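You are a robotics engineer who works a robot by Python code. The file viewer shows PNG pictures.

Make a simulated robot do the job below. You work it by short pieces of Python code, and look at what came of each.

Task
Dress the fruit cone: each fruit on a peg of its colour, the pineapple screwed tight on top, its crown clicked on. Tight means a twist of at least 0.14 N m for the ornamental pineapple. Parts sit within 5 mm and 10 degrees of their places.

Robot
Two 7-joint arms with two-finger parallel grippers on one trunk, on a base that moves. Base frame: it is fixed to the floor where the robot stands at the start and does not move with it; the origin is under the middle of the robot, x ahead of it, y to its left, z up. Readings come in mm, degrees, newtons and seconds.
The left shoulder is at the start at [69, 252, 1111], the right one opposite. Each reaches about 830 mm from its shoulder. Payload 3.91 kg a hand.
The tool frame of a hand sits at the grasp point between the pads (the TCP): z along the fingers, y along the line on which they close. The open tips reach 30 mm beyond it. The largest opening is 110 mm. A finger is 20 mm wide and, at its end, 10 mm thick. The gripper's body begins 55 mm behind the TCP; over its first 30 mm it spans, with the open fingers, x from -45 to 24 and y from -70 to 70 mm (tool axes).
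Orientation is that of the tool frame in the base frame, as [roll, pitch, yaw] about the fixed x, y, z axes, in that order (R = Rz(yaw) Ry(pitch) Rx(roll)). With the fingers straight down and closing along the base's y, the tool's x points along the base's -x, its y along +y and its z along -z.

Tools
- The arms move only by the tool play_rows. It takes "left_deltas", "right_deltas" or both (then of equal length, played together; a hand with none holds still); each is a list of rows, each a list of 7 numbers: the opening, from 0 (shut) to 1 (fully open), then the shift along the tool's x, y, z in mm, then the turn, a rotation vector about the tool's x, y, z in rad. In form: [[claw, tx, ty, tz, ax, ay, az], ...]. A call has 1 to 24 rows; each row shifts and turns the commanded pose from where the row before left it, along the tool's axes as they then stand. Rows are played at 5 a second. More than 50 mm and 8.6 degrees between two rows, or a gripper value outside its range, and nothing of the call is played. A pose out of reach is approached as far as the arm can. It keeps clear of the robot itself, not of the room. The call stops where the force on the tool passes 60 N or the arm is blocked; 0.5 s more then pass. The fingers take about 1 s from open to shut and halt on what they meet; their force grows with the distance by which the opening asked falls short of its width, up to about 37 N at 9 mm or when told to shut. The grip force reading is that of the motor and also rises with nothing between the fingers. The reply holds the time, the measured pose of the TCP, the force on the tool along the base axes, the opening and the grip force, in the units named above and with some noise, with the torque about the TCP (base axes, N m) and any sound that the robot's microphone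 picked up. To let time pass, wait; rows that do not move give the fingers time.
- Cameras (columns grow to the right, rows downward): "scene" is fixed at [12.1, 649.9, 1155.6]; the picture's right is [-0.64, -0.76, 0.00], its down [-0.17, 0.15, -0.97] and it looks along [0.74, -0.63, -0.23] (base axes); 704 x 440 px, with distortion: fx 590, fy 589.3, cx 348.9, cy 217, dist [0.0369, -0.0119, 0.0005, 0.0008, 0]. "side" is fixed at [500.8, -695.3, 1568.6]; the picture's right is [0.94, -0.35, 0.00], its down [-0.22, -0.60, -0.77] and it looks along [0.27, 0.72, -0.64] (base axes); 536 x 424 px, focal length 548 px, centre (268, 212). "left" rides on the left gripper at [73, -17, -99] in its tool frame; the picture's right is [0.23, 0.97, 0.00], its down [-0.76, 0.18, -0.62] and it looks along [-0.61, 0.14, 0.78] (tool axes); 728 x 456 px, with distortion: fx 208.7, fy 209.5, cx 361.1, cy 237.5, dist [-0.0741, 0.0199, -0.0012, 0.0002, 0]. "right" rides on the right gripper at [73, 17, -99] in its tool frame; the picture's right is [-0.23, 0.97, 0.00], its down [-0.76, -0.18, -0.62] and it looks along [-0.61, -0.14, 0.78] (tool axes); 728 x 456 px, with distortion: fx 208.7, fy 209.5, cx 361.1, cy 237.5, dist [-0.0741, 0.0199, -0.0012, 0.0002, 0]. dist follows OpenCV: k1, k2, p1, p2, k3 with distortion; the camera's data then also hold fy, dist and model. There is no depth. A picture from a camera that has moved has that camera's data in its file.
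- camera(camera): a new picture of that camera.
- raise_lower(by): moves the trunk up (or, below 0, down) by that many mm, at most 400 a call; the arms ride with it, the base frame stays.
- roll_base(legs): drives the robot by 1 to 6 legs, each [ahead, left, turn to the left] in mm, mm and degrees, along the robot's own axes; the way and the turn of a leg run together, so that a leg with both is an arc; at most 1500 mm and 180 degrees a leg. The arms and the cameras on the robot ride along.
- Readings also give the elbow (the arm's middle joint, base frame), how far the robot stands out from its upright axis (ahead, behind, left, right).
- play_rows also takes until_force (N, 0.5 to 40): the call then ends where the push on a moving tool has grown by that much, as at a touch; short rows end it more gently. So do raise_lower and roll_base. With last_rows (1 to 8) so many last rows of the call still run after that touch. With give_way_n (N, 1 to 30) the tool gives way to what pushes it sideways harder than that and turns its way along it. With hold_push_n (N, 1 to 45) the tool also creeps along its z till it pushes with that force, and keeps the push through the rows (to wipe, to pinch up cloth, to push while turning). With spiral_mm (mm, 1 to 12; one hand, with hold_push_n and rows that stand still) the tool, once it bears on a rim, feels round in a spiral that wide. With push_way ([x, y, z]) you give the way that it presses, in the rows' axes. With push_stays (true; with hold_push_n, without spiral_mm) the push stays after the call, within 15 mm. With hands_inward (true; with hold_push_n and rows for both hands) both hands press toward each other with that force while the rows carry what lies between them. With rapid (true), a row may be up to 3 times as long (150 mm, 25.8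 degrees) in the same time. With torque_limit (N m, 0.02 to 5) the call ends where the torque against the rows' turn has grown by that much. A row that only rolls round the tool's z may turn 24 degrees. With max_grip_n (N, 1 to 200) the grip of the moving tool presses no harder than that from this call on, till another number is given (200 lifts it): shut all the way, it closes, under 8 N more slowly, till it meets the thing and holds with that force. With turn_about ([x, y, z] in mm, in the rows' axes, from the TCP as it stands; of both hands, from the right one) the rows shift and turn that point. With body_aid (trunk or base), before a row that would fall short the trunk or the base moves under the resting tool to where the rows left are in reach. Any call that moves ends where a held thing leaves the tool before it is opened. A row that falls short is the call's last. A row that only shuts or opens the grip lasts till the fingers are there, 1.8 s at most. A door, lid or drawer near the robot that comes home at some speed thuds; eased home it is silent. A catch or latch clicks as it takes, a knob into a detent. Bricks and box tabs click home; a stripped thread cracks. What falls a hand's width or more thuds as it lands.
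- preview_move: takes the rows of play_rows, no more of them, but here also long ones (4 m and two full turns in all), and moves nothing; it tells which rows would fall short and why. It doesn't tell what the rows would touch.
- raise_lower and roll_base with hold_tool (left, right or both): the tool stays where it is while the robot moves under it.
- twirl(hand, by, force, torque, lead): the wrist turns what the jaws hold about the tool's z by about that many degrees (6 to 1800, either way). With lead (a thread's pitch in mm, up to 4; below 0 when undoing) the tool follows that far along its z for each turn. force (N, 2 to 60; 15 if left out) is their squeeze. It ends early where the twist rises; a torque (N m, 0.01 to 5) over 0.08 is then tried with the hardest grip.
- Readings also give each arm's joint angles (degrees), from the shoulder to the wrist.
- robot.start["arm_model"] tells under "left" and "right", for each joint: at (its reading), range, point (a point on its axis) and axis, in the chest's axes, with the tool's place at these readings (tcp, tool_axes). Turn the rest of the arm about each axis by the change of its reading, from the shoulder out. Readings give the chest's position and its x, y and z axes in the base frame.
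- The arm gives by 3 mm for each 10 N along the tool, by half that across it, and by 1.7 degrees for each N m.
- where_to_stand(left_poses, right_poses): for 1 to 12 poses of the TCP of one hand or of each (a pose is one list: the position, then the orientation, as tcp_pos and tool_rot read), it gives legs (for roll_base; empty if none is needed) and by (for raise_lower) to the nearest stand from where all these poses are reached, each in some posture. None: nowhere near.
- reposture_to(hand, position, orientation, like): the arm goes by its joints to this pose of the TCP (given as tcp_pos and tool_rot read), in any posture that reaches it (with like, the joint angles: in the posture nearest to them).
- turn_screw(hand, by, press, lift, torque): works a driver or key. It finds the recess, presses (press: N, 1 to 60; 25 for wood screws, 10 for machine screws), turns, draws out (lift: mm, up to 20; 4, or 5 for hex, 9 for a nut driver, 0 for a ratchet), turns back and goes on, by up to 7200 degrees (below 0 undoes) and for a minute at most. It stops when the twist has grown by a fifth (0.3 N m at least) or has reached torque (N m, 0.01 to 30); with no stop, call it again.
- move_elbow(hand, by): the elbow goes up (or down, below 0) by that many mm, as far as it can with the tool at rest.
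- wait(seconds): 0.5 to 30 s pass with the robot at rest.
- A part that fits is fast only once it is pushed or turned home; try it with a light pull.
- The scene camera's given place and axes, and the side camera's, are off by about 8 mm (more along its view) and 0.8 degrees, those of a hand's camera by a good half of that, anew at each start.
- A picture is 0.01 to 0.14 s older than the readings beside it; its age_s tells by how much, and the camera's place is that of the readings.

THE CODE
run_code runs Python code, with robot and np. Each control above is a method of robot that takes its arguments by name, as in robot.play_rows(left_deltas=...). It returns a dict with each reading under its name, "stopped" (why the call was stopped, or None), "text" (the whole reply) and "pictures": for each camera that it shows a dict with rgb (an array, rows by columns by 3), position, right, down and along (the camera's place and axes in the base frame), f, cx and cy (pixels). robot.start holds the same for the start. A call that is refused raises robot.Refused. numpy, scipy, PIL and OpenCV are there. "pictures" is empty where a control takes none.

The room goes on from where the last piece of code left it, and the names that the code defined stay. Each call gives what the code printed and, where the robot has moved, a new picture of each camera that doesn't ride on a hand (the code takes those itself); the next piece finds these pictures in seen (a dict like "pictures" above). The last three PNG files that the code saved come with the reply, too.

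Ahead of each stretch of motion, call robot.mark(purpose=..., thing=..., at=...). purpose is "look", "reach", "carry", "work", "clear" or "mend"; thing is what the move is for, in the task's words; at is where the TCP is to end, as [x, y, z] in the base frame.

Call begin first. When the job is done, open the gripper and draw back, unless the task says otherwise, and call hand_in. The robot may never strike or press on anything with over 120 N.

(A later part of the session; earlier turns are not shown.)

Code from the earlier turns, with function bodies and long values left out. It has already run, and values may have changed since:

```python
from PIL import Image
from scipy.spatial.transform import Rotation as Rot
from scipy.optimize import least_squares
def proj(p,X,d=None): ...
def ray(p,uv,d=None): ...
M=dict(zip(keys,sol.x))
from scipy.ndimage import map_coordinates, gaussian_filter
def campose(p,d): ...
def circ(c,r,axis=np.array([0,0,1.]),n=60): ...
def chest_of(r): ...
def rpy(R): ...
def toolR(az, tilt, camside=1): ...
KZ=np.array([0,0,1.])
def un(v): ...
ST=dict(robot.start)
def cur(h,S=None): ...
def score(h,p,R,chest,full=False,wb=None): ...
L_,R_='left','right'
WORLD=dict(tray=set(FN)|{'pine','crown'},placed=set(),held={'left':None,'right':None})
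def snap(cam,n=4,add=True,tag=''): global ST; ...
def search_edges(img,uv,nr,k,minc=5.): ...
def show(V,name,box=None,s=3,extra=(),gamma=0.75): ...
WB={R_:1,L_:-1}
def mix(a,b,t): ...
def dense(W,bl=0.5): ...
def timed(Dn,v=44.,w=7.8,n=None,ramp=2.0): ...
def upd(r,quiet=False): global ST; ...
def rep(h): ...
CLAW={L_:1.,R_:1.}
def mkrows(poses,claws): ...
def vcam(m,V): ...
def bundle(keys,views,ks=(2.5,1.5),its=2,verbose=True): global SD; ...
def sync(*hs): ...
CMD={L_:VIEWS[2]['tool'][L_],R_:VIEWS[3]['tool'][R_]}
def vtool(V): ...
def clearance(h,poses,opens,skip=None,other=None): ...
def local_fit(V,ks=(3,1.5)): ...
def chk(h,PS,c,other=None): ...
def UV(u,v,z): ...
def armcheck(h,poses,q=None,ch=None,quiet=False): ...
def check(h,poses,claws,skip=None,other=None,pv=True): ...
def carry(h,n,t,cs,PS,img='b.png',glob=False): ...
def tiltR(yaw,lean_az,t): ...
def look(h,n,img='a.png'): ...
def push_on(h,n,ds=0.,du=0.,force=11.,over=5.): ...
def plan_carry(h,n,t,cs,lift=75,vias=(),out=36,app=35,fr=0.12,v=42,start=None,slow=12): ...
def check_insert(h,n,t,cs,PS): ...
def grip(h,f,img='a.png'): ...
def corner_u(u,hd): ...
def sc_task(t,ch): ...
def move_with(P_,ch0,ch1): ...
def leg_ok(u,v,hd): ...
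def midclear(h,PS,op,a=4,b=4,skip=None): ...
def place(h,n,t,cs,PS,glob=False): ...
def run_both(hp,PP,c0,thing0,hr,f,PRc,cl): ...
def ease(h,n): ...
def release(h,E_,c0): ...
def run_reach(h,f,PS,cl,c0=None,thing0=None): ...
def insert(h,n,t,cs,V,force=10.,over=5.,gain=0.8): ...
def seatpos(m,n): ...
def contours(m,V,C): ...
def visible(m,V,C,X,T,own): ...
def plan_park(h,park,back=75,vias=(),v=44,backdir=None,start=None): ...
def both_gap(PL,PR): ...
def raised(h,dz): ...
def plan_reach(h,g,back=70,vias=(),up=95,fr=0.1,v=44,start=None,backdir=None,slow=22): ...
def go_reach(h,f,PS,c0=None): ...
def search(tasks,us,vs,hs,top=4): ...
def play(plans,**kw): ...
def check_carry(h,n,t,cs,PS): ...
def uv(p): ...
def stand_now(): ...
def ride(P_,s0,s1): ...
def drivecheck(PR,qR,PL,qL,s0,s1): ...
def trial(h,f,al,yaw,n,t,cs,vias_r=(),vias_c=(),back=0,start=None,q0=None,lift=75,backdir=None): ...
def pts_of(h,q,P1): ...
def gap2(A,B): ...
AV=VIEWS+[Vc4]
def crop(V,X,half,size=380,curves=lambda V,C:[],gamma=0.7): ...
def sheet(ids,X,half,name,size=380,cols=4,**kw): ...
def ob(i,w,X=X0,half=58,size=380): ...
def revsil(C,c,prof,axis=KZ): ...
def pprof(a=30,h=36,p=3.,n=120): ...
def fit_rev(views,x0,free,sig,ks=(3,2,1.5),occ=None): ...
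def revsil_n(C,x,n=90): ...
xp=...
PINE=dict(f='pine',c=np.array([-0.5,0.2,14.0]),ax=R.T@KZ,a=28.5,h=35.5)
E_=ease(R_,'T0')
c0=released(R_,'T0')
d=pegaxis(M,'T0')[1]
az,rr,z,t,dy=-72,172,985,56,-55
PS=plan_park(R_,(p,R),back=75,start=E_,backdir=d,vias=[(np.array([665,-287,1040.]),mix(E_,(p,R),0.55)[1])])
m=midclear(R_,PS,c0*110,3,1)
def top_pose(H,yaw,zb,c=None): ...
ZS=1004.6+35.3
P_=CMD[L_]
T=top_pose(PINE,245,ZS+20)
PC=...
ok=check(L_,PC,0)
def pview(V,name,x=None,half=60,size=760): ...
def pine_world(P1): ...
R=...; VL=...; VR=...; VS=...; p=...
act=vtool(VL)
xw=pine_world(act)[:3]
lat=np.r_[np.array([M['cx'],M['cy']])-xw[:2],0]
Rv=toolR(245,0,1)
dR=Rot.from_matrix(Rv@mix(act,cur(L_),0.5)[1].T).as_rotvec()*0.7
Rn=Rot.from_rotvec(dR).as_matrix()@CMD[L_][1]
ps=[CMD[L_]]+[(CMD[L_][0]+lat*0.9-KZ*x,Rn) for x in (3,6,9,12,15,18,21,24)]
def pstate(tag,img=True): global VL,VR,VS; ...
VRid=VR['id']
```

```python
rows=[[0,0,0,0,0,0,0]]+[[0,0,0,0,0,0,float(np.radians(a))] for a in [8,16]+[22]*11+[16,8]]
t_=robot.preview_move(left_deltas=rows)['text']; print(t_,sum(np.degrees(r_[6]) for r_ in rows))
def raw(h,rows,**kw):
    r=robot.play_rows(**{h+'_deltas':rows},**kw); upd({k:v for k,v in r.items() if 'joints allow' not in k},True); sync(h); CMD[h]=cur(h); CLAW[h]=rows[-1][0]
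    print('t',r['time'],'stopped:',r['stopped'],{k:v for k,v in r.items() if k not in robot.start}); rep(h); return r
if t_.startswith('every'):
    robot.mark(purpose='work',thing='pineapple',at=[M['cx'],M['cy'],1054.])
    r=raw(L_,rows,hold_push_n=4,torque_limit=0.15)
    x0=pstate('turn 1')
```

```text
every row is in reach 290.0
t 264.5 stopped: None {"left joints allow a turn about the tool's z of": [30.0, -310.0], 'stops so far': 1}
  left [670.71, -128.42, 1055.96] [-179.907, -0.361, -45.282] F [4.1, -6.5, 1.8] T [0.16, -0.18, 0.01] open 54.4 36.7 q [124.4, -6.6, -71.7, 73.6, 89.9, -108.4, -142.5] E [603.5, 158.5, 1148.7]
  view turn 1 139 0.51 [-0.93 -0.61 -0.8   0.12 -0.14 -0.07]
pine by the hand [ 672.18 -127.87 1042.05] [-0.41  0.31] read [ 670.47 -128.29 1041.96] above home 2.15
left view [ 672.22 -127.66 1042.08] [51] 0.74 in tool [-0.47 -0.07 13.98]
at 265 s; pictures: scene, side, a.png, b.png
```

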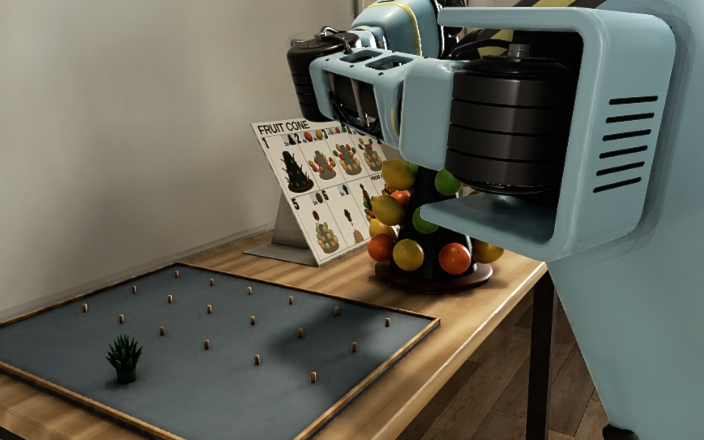

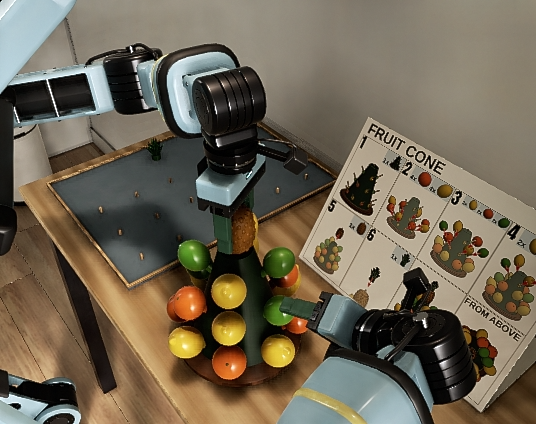

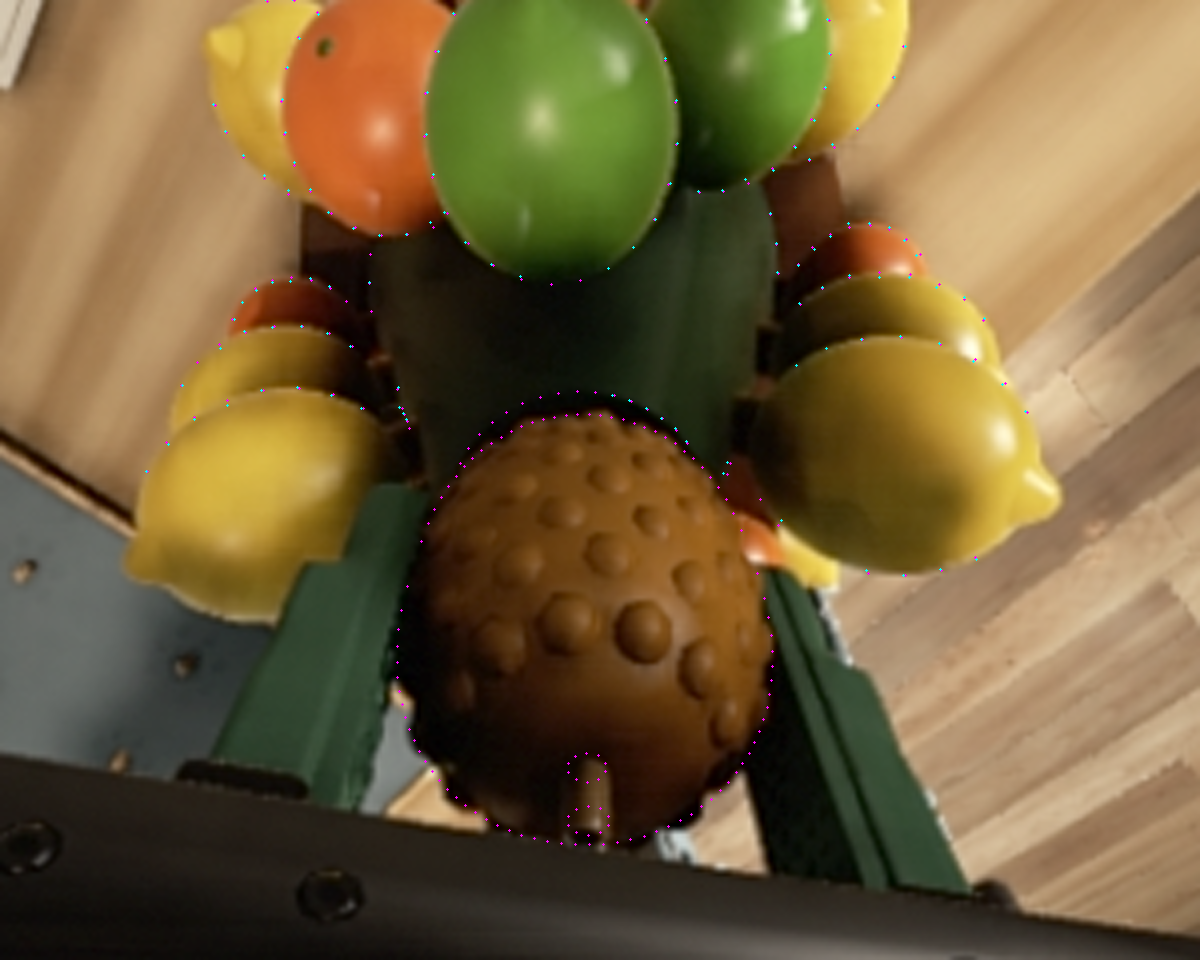

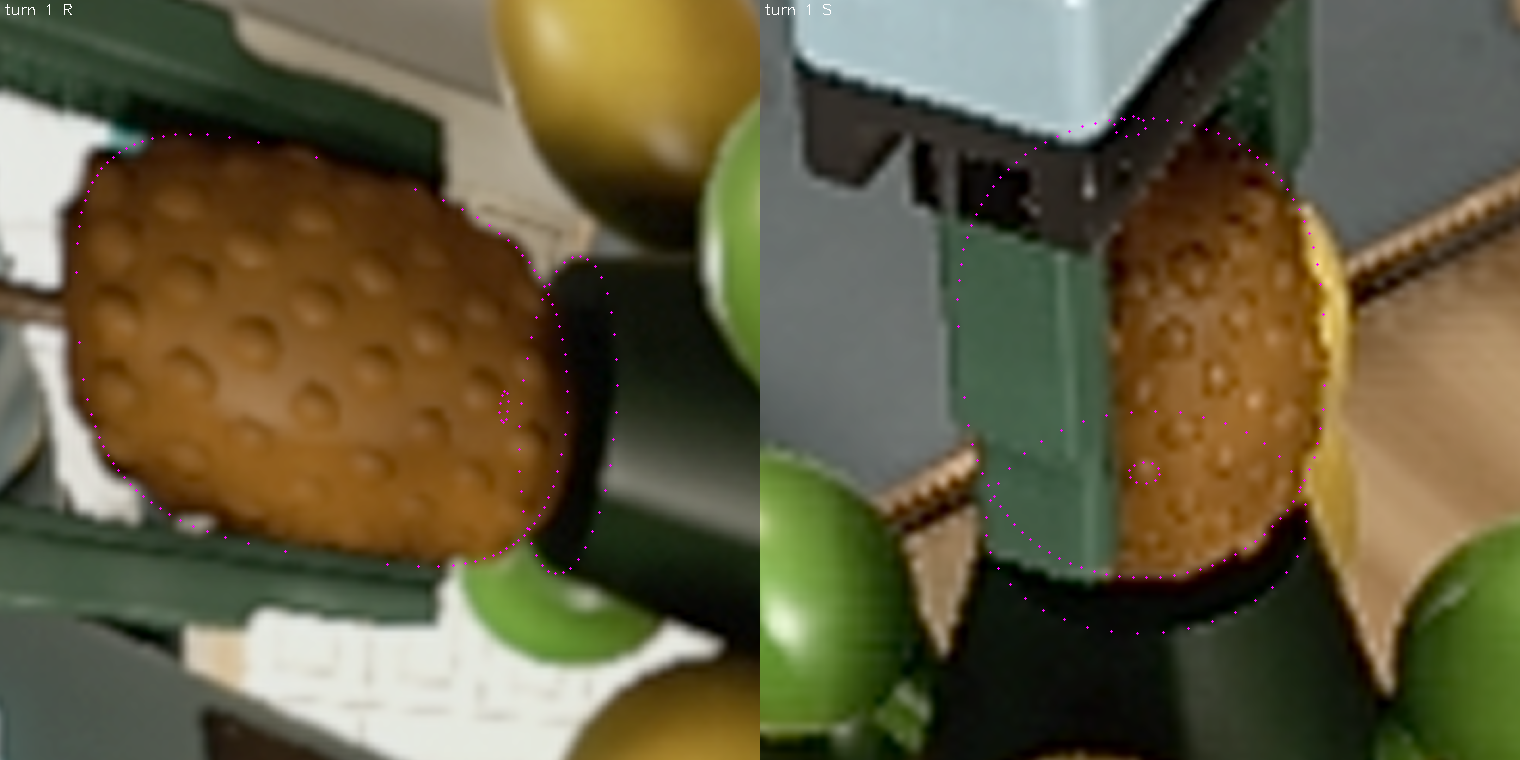

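```python
F=np.array(ST['left_contact_force']); Tq=np.array(ST['left_wrist_torque']); p,R=cur(L_)
sh=R.T@np.r_[F[:2]*0.14,0]; rv=R.T@np.r_[np.radians(Tq[:2]*1.7),0]
r=raw(L_,[[0,*map(float,sh),*map(float,rv)]])
r=robot.twirl(hand='left',by=1080,force=20,torque=0.2,lead=2.0)
print(r['text']); upd({k:v for k,v in r.items() if 'joints allow' not in k},True); sync(L_); CMD[L_]=cur(L_); CLAW[L_]=ST['left_opening']/110
x0=pstate('twirl 1')
```

```text
t 265.1 stopped: None {"left joints allow a turn about the tool's z of": [30.0, -310.0], 'stops so far': 1}
  left [671.21, -127.95, 1056.2] [-179.774, -0.459, -45.585] F [0.2, -4.2, 5.3] T [-0.03, 0.01, 0.02] open 54.4 37.3 q [123.9, -6.3, -72.7, 73.8, 90.0, -107.3, -142.9] E [604.0, 161.1, 1153.0]
time: 332.1
left_tcp_pos: [672.8, -127.7, 1054.4]
left_tool_rot: [-179.5, -0.1, -45.7]
left_contact_force: [-0.2, -1.1, -0.3]
left_mean force: [-0.08, 0.33, -0.05]
left_wrist_torque: [-0.01, 0.01, 0.01]
left_opening: 69.9
left_grip_force: 0.1
left_joint angles: [117.6, -9.0, -64.1, 73.7, 80.5, -114.7, -143.7]
left_elbow: [604.8, 148.0, 1120.7]
right_tcp_pos: [723.9, -290.4, 1005.3]
right_tool_rot: [-127.3, -29.0, 38.5]
right_contact_force: [1.0, 0.0, 0.8]
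right_mean force: [0.12, -0.13, 0.13]
right_wrist_torque: [-0.06, 0.01, 0.01]
right_opening: 58.2
right_grip_force: 0.0
right_joint angles: [116.6, 54.1, -87.9, 77.0, -33.3, 87.6, -33.4]
right_elbow: [478.2, -527.3, 1108.4]
trunk travel left (down, up): [-378.0, 136.0]
robot x, y, heading: [201.3, -12.4, -1.9]
stands out: [647.0, 299.0, 315.0, 569.0]
chest position: [255.9, -14.9, 1124.2]
chest axes: [[0.8766, -0.0273, -0.4805], [0.0312, 0.9995, 0.0], [0.4802, -0.015, 0.877]]
stops so far: 1
fingers rolled: 1080.0
strokes: 7
  view twirl 1 143 0.49 [-0.86  0.2  -0.33 -0.   -0.09 -0.04]
pine by the hand [ 672.23 -128.15 1039.77] [-0.41  0.05] read [ 671.61 -129.05 1039.38] above home -0.13
left view [ 672.5  -127.98 1039.46] [60] 0.71 in tool [-0.28 -0.21 14.31]
at 332 s; pictures: scene, side, a.png, b.png
```

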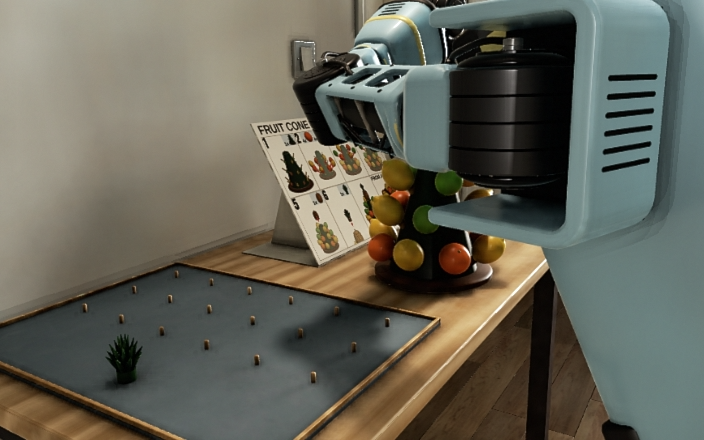

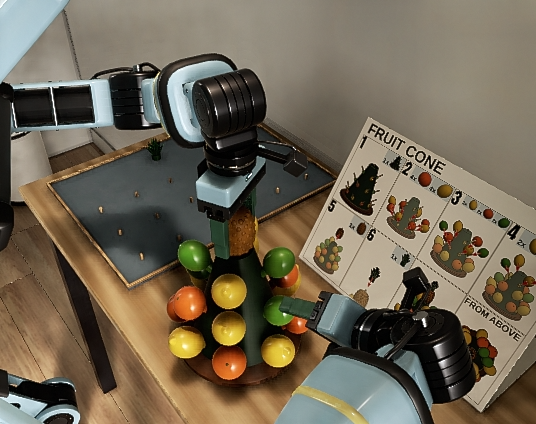

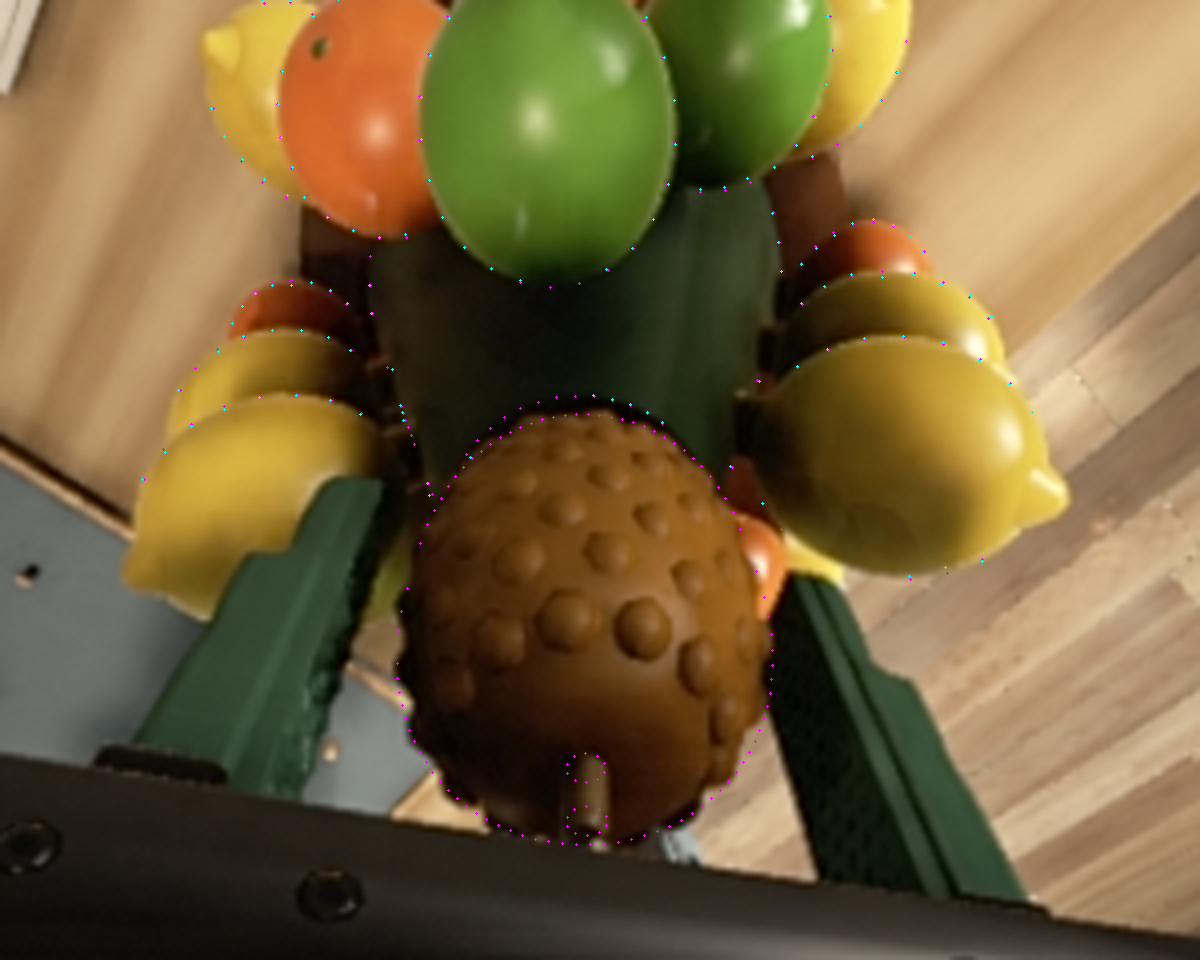

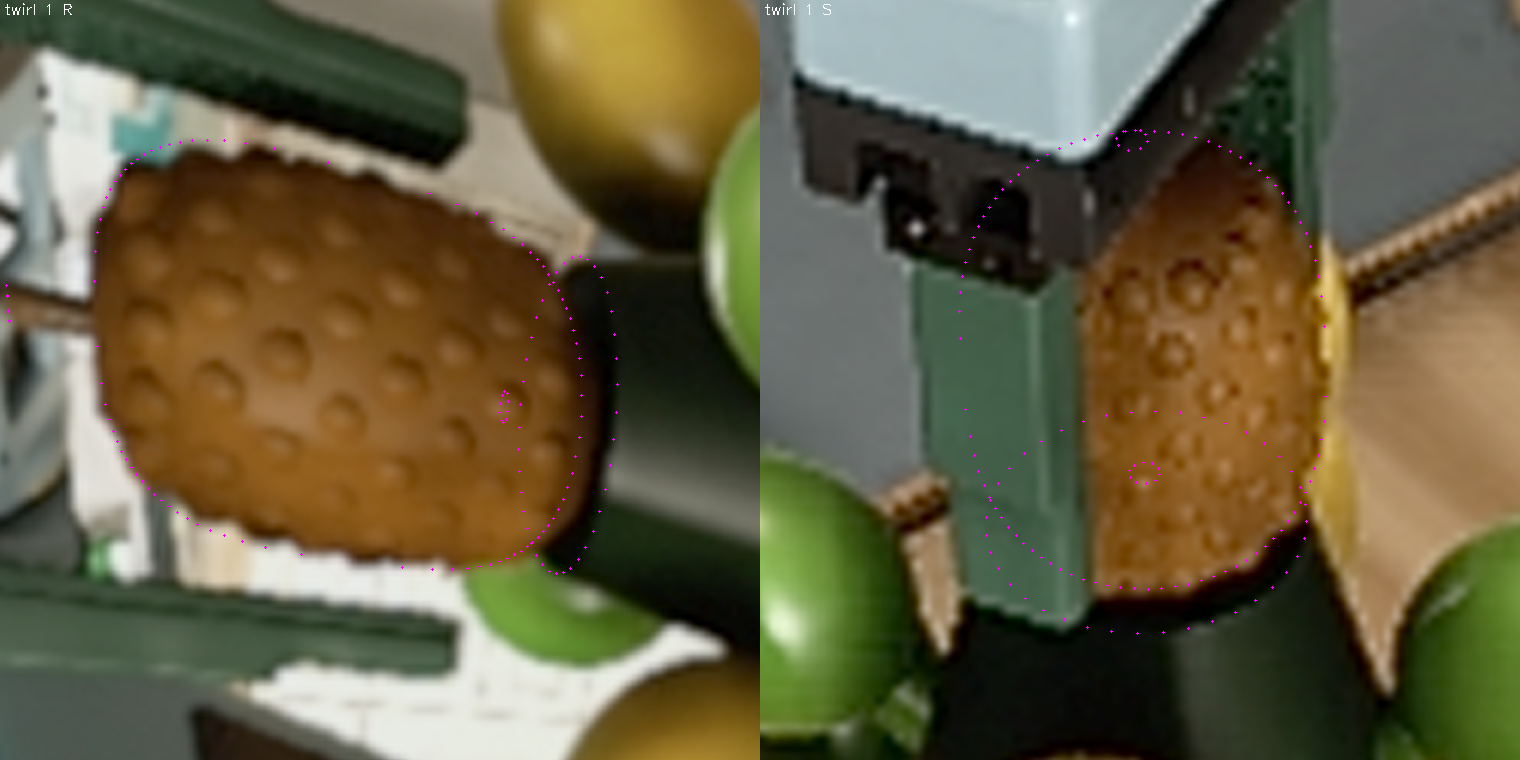

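```python
VR1=VR
robot.mark(purpose='work',thing='pineapple',at=[M['cx'],M['cy'],1053.])
r=robot.twirl(hand='left',by=720,force=20,torque=0.2,lead=1.1)
print(r['text']); upd({k:v for k,v in r.items() if 'joints allow' not in k},True); sync(L_); CMD[L_]=cur(L_); CLAW[L_]=ST['left_opening']/110
x0=pstate('twirl 2')
```

```text
time: 354.6
left_tcp_pos: [672.2, -125.4, 1053.0]
left_tool_rot: [180.0, -0.3, 29.1]
left_contact_force: [0.8, -0.7, 0.1]
left_mean force: [0.15, -0.41, 0.16]
left_wrist_torque: [-0.02, 0.0, 0.01]
left_opening: 70.4
left_grip_force: 0.1
left_joint angles: [116.5, -9.5, -62.6, 73.7, 78.9, -116.0, -69.1]
left_elbow: [603.5, 145.9, 1115.3]
right_tcp_pos: [723.9, -290.4, 1005.3]
right_tool_rot: [-127.3, -29.0, 38.5]
right_contact_force: [0.0, -0.1, 0.3]
right_mean force: [-0.02, -0.11, -0.07]
right_wrist_torque: [0.01, 0.0, -0.04]
right_opening: 58.2
right_grip_force: 0.2
right_joint angles: [116.6, 54.1, -87.9, 77.0, -33.3, 87.6, -33.4]
right_elbow: [478.2, -527.3, 1108.4]
trunk travel left (down, up): [-378.0, 136.0]
robot x, y, heading: [201.3, -12.4, -1.9]
stands out: [647.0, 299.0, 315.0, 569.0]
chest position: [255.9, -14.9, 1124.2]
chest axes: [[0.8766, -0.0273, -0.4805], [0.0312, 0.9995, 0.0], [0.4803, -0.015, 0.877]]
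stops so far: 1
fingers rolled: 134.0
strokes: 3
stopped: the twist at the wrist rose to the torque asked for
  view twirl 2 131 0.69 [ 0.69 -0.54 -0.3   0.07  0.18 -0.12]
pine by the hand [ 672.06 -126.79 1039.28] [-0.61 -0.13] read [ 670.76 -126.49 1039.46] above home -0.62
left view [ 671.96 -126.78 1038.31] [65] 0.54 in tool [-0.44  0.05 14.97]
at 355 s; pictures: scene, side, a.png, b.png
```

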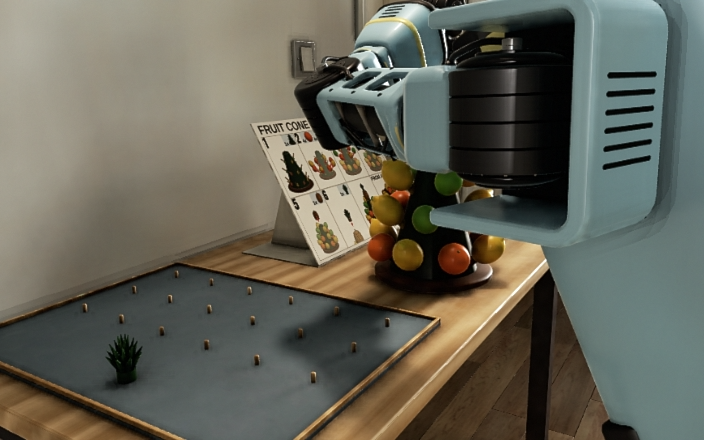

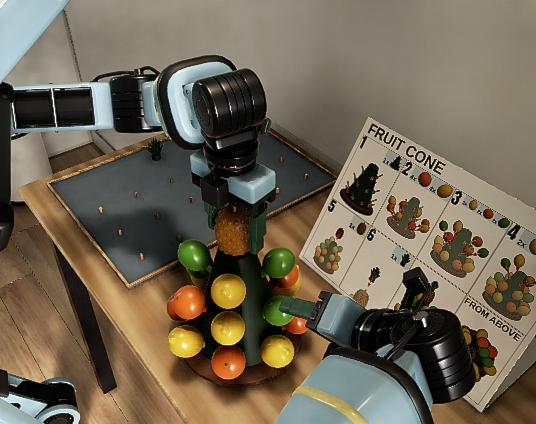

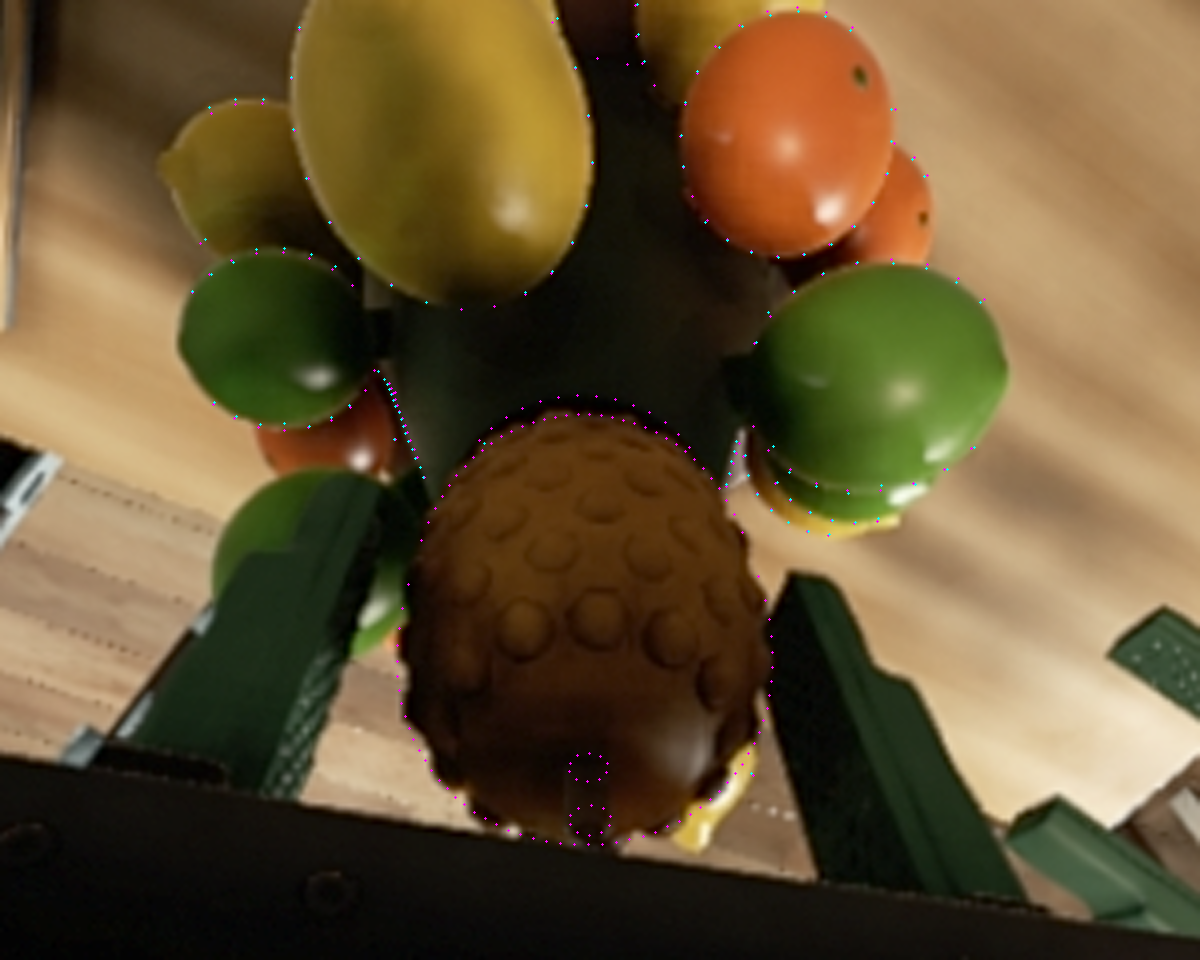

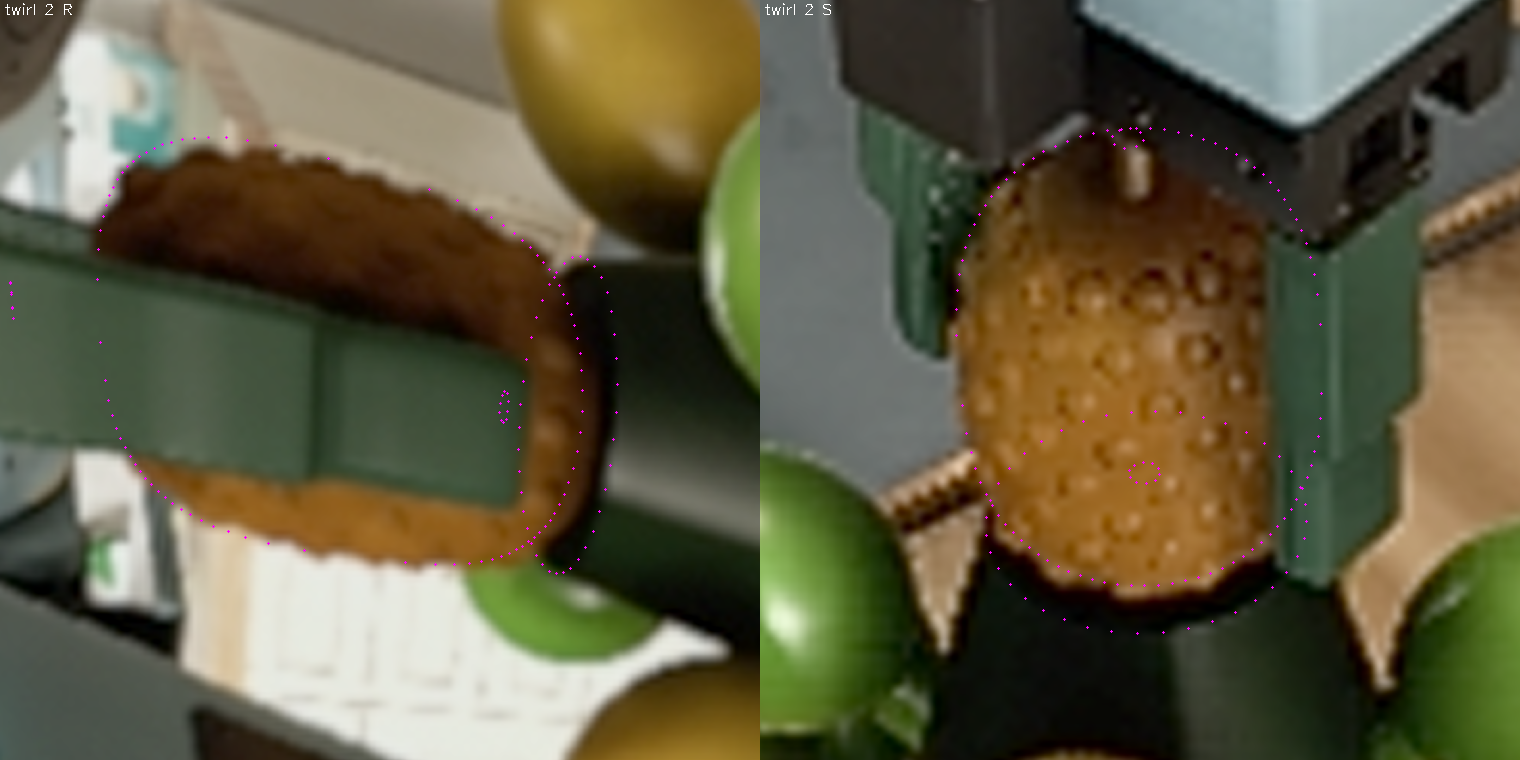

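```python
M0={k:M[k] for k in M}
VR=snap(R_,tag='after twirl R',add=False); VR['id']=VRid; VL['E']=None
VS=snap('side',tag='after twirl S',add=False)
bundle(['cx','cy','phi'],[VR,VS],ks=(3,2,1.5),verbose=False); print({k:(round(float(M0[k]),2),round(float(M[k]),2)) for k in('cx','cy','phi')},VR.get('rms'),VS.get('rms'))
show(VR,'a.png',(240,20,500,250),4); show(VS,'b.png',(150,190,330,390),5)
```

```text
{'cx': (671.77, 671.53), 'cy': (-127.27, -127.0), 'phi': (-117.5, -118.07)} 0.5105452789321622 0.3475031634294716
at 355 s; pictures: a.png, b.png
```

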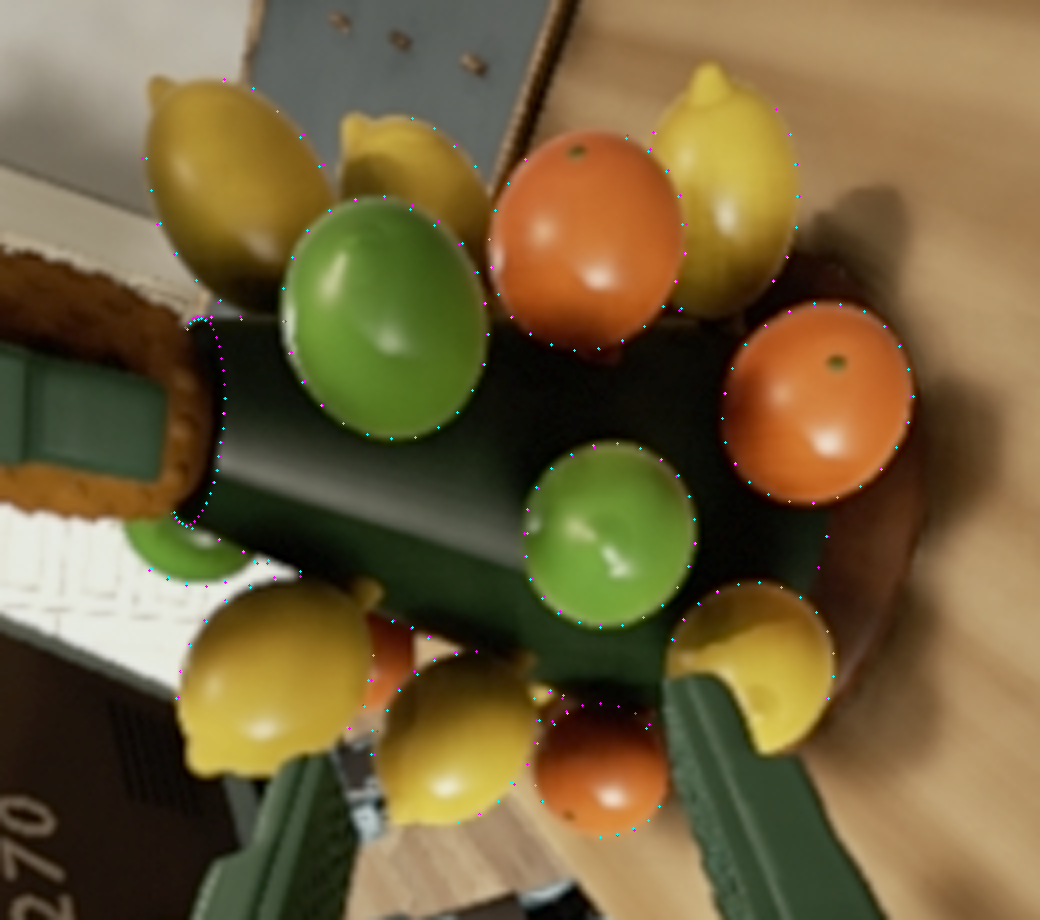

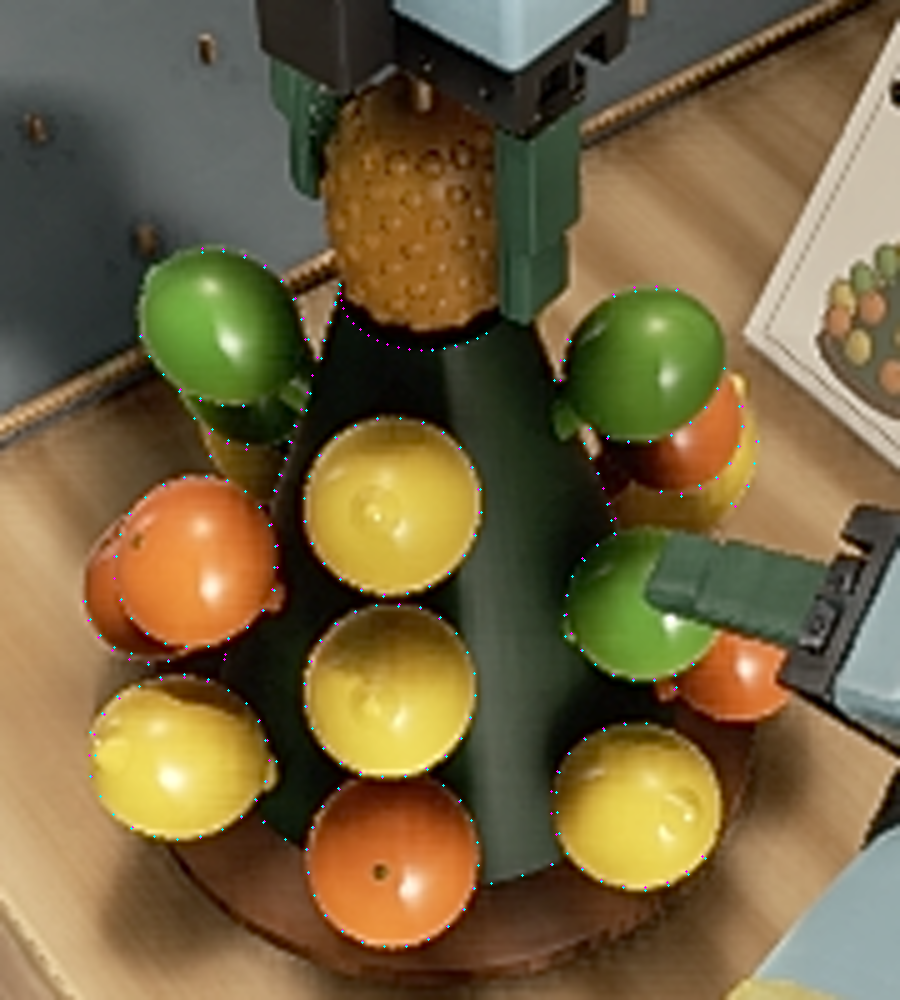

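```python
XC=np.array([653,434,835.])
def cyl_curves(C,x,ax=KZ):
    c=np.array(x[:3]); r,h=x[3:5]; v=C-c; w=v-(v@ax)*ax; D=np.linalg.norm(w); e1=w/D; e2=np.cross(ax,e1); a=np.arccos(r/D)
    t=np.linspace(-a,a,24); arc=np.outer(np.cos(t),e1)+np.outer(np.sin(t),e2); zs=np.linspace(0.1,0.9,7)[:,None]*h*ax
    return [c+r*arc,c+r*arc[0]+zs,c+r*arc[-1]+zs,c+r*arc+h*ax]
def fit_cyl(views,x0,free,sig,ks=(3,2,1.5),use=(0,1,2),axf=None):
    x=np.array(x0,float); axf=axf or (lambda x:KZ)
    for k in ks:
        D=[]
        for V in views:
            d=vcam(M,V); C,R=campose(V['p'],d); img=gaussian_filter((V['p']['rgb']/255.)**0.6*255,(0.4,0.4,0))
            for j in use:
                f=lambda x,C=C,j=j:cyl_curves(C,x,axf(x))[j]
                u=proj(V['p'],f(x),d); tg=un(np.gradient(u,axis=0)); nr=np.stack([tg[:,1],-tg[:,0]],1); off,good=search_edges(img,u,nr,k,3.); idx=np.where(good)[0]
                D.append((V,d,f,idx,u[idx]+nr[idx]*off[good,None],nr[idx]))
        def res(y):
            z=x.copy(); z[free]=y
            return np.r_[np.concatenate([((proj(V['p'],f(z)[idx],d)-e)*n).sum(1)/0.6 for V,d,f,idx,e,n in D if len(idx)]),(y-np.array(x0)[free])/sig]
        s=least_squares(res,x[free],loss='soft_l1'); x[free]=s.x
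    return x,sum(len(q[3]) for q in D),np.median(np.abs(s.fun))
CV=[AV[i] for i in(31,10,8,25,0,36,34,1)]
xc,nn,md=fit_cyl(CV,[653.5,434.5,806,11.5,12],[0,1,2,3],np.array([3,3,3,2.])); print(xc,nn,md)
sheet([31,10,8,25,0,36,37,13],XC,38,'a.png',curves=lambda V,C:cyl_curves(C,xc)+[np.array([[xc[0],xc[1],z] for z in(830,840,850,860,865)])])
ims=[crop(AV[i],XC,36,760,gamma=0.55)[0] for i in(31,13)]; Image.fromarray(np.hstack(ims)).save('b.png')
```

```text
[652.91 436.23 805.76  10.62  12.  ] 297 0.41056784123482737
at 355 s; pictures: a.png, b.png
```

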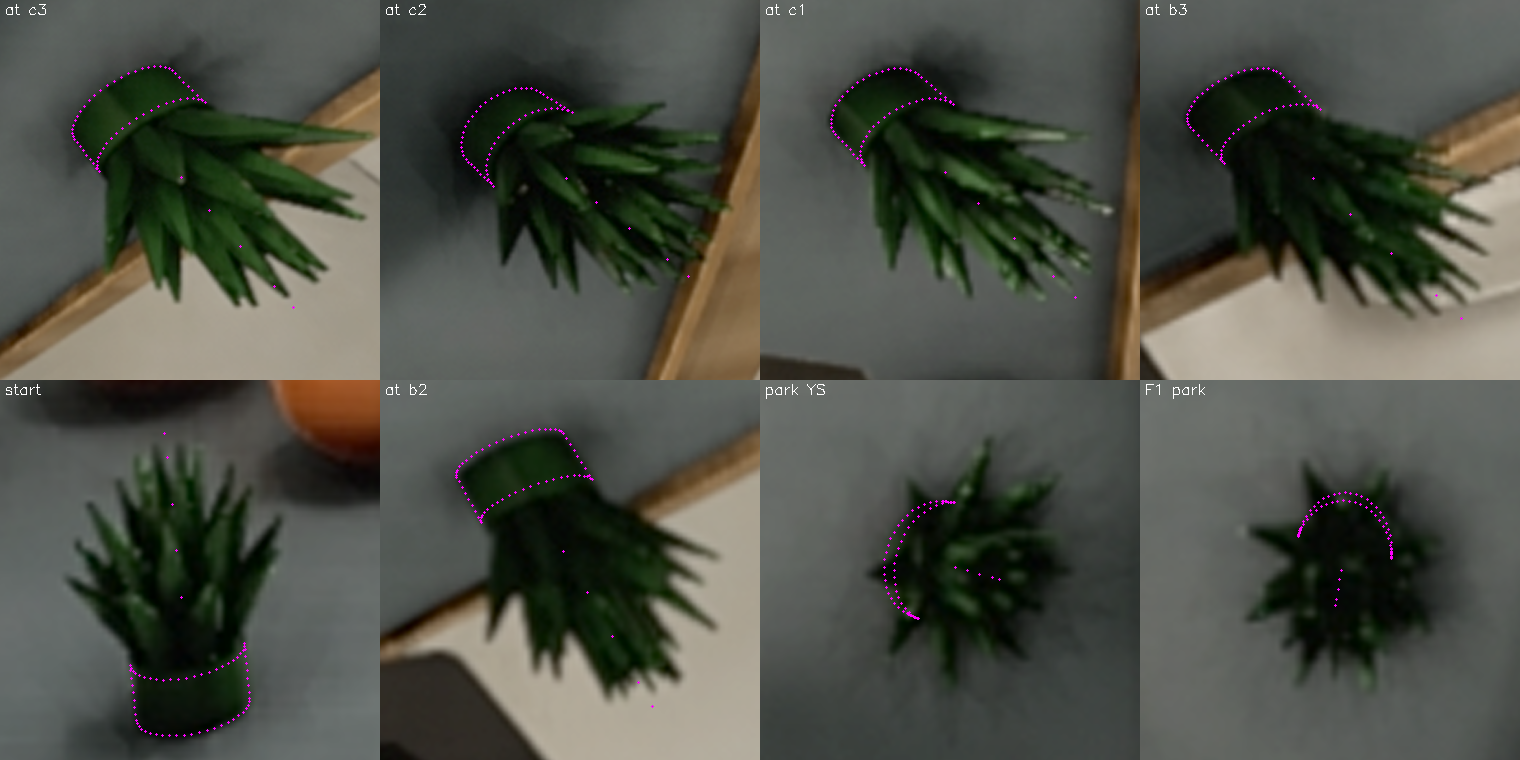

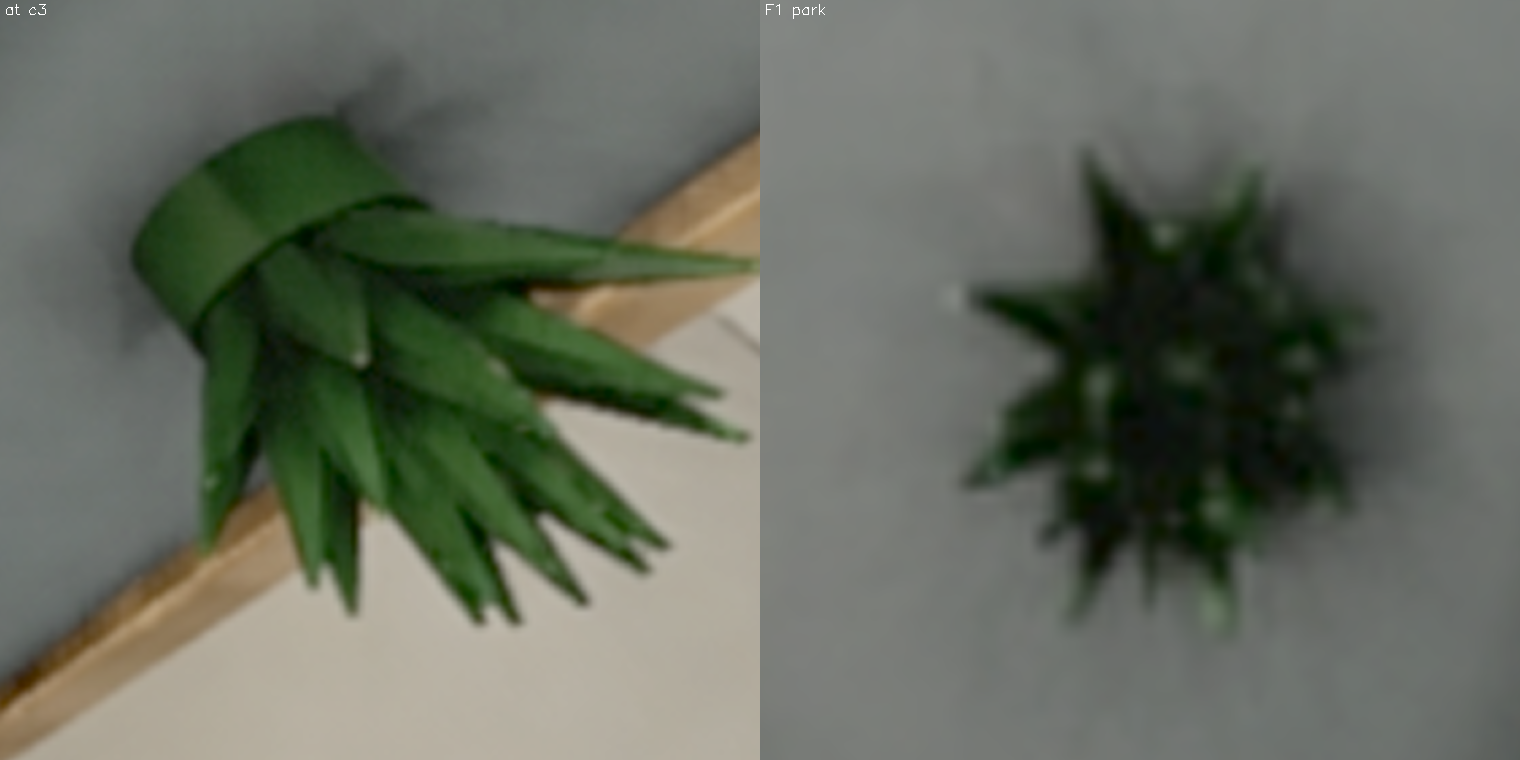

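```python
for zt_ in (838,844):
    o=[]
    for w in [(327,150),(497,175),(606,320),(590,505),(462,630),(312,622),(205,487),(213,293)]:
        C,v=ray(*ob(13,w,XC,36,760)); X=C+v[0]*(zt_-C[2])/v[0][2]; dxy=X[:2]-xc[:2]; o.append((round(np.degrees(np.arctan2(dxy[1],dxy[0]))%360),round(np.hypot(*dxy),1)))
    print(zt_,sorted(o),'mod45',np.degrees(np.angle(np.mean([np.exp(8j*np.radians(a)) for a,_ in o])))/8)
WORLD['held'][L_]=None; WORLD['top']=82
ch=chest_of(ST)
for yaw in (90,110,130):
    g=(np.array([xc[0],xc[1],839.5]),toolR(yaw,0,1)); s,r=score(L_,*g,ch,True,WB[L_]); print(yaw,round(s),r['q'][r['i']].round())
P_=CMD[L_]
PS=timed(dense([P_,(P_[0]+KZ*85,P_[1]),(np.array([690,30,1120.]),toolR(50,0,1)),(g[0]+KZ*130,toolR(105,0,1)),(g[0]+KZ*40,toolR(110,0,1))],[(0.25,0.4),0.5,(0.5,0.62)]),v=44)
print(np.round([P1[0] for P1 in PS]))
print(clearance(L_,PS,70)); Q=armcheck(L_,PS); print(Q.round().astype(int))
print(robot.preview_move(left_deltas=mkrows(PS,0.63))['text'])
```

```text
838 [(40, np.float64(21.4)), (87, np.float64(21.0)), (131, np.float64(20.7)), (176, np.float64(19.7)), (223, np.float64(20.5)), (268, np.float64(19.7)), (315, np.float64(21.0)), (359, np.float64(21.8))] mod45 -2.626735158846664
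844 [(42, np.float64(20.1)), (90, np.float64(20.4)), (133, np.float64(20.7)), (177, np.float64(20.2)), (221, np.float64(20.9)), (266, np.float64(19.6)), (313, np.float64(20.0)), (358, np.float64(20.4))] mod45 -2.503676245473199
90 36 [103.  80. -87. 107.  84. -79. -61.]
110 36 [103.  80. -87. 107.  84. -79. -41.]
130 36 [103.  80. -87. 107.  84. -79. -21.]
[[ 671. -126. 1053.]
 [ 671. -126. 1063.]
 [ 671. -126. 1090.]
 [ 672. -118. 1129.]
 [ 677.  -75. 1132.]
 [ 682.  -32. 1127.]
 [ 684.   11. 1117.]
 [ 683.   54. 1106.]
 [ 682.   96. 1093.]
 [ 679.  137. 1079.]
 [ 676.  179. 1064.]
 [ 673.  220. 1050.]
 [ 669.  261. 1034.]
 [ 665.  302. 1017.]
 [ 662.  342.  999.]
 [ 658.  380.  978.]
 [ 655.  415.  952.]
 [ 653.  436.  916.]
 [ 653.  436.  889.]
 [ 653.  436.  880.]]
finger: cone=-1@2.5 crown=11@19 T3=27@0 | body: cone=23@0 crown=66@19 T0=93@0 | other (0, 95)
  arm: cone=39@0/14 T2=123@0/14 T3=134@0/14 other=181 | least margin j6 -1@0 | max step 8 | end q [ 96  81 -72 108  85 -86 -41] E [ 370.  558. 1091.]
[[ 116  -10  -63   74   79 -116  -69]
 [ 118   -9  -64   73   81 -115  -69]
 [ 123  -10  -64   71   85 -115  -69]
 [ 129   -9  -64   68   90 -115  -69]
 [ 129   -1  -66   75   95 -115  -63]
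 [ 128    6  -67   82   97 -115  -57]
 [ 127   14  -67   89   98 -115  -52]
 [ 125   21  -66   95   99 -115  -48]
 [ 123   28  -66  100   99 -115  -44]
 [ 121   35  -66  105   99 -114  -41]
 [ 119   42  -65  109   99 -114  -40]
 [ 117   49  -65  111   98 -112  -39]
 [ 114   56  -65  113   96 -111  -39]
 [ 112   63  -65  114   95 -109  -40]
 [ 109   69  -65  114   93 -106  -42]
 [ 106   74  -66  112   91 -102  -43]
 [ 103   79  -67  110   90  -98  -44]
 [  99   81  -70  109   87  -92  -43]
 [  97   81  -72  108   86  -88  -42]
 [  96   81  -72  108   85  -86  -41]]
every row is in reach
at 355 s; pictures: scene, side
```

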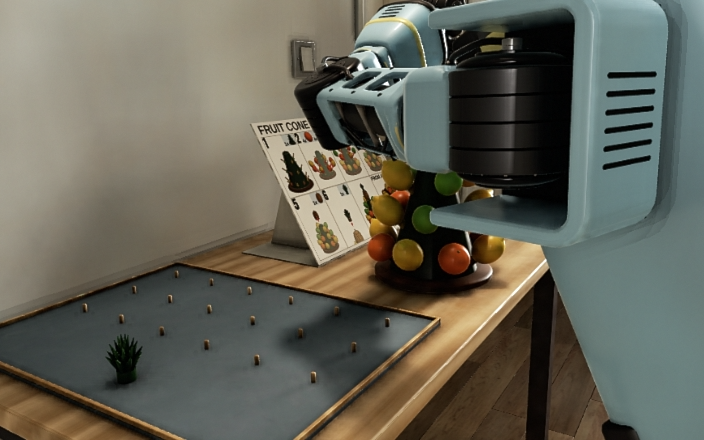

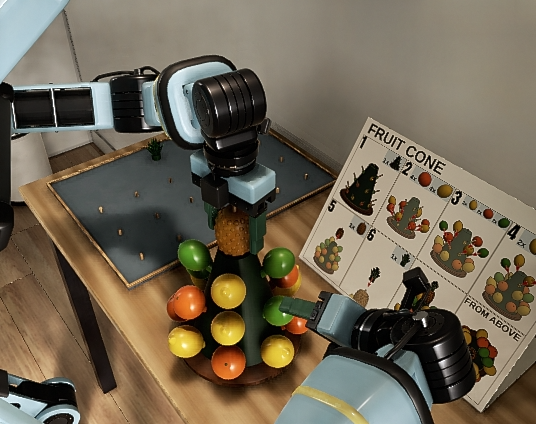

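```python
robot.mark(purpose='clear',thing='pineapple',at=[float(cur(L_)[0][0]),float(cur(L_)[0][1]),1135.])
r=robot.move_elbow(hand='left',by=90); upd({k:v for k,v in r.items() if 'joints allow' not in k}); sync(L_); CMD[L_]=cur(L_); rep(L_)
V=snap(L_,tag='elbow up'); local_fit(V); act=vtool(V); print(act[0],rpy(act[1]))
P_=CMD[L_]
g=(np.array([xc[0],xc[1],840.5]),toolR(110,0,1))
PS=timed(dense([P_,(P_[0]+KZ*100,P_[1]),(np.array([685,40,1125.]),toolR(55,0,1)),(g[0]+KZ*140,toolR(106,0,1)),(g[0]+KZ*40,g[1])],[(0.22,0.4),0.5,(0.5,0.62)]),v=44)+[(g[0]+KZ*z,g[1]) for z in(24,12,4,0)]
print(np.round([P1[0] for P1 in PS]))
ok=chk(L_,PS,70/110); midclear(L_,PS,70,4,7)
```

```text
t 355.9 stopped: None {'stops so far': 1}
  left [671.07, -126.38, 1053.43] [-179.944, -0.475, 29.116] F [0.2, 0.7, -0.6] T [-0.01, 0.0, 0.02] open 70.4 0.0 q [133.2, -4.6, -85.9, 73.8, 103.0, -96.9, -69.4] E [595.4, 169.5, 1202.7]
  view elbow up 156 0.63 [ 0.82 -0.47 -0.38  0.04  0.09  0.01]
[ 672.25 -126.68 1053.39] [179.99  -0.53  29.16]
[[ 671. -126. 1053.]
 [ 671. -126. 1061.]
 [ 671. -126. 1084.]
 [ 671. -126. 1121.]
 [ 673. -100. 1146.]
 [ 677.  -56. 1141.]
 [ 680.  -13. 1133.]
 [ 680.   29. 1122.]
 [ 679.   72. 1110.]
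 [ 677.  113. 1096.]
 [ 675.  155. 1082.]
 [ 672.  197. 1068.]
 [ 669.  238. 1053.]
 [ 666.  279. 1037.]
 [ 662.  319. 1020.]
 [ 659.  358. 1000.]
 [ 656.  395.  977.]
 [ 654.  427.  946.]
 [ 653.  436.  911.]
 [ 653.  436.  888.]
 [ 653.  436.  880.]
 [ 653.  436.  864.]
 [ 653.  436.  852.]
 [ 653.  436.  844.]
 [ 653.  436.  840.]]
left 24 rows; finger: cone=2@0 table=8@24 crown=10@20.5 | body: cone=23@0 crown=27@24 table=92@24 | other (0, 95)
  arm: cone=76@0/14 crown=106@24/19 T2=156@0/16 other=180 | least margin j6 10@4 | max step 8 | end q [ 116   80 -101  107   85  -76  -41] E [ 378.  555. 1106.]
  preview: every row is in reach
  mid: [(25.9, 'cone', 5), (28.1, 'cone', 4), (39.6, 'crown', 17)]
at 356 s; pictures: scene, side
```

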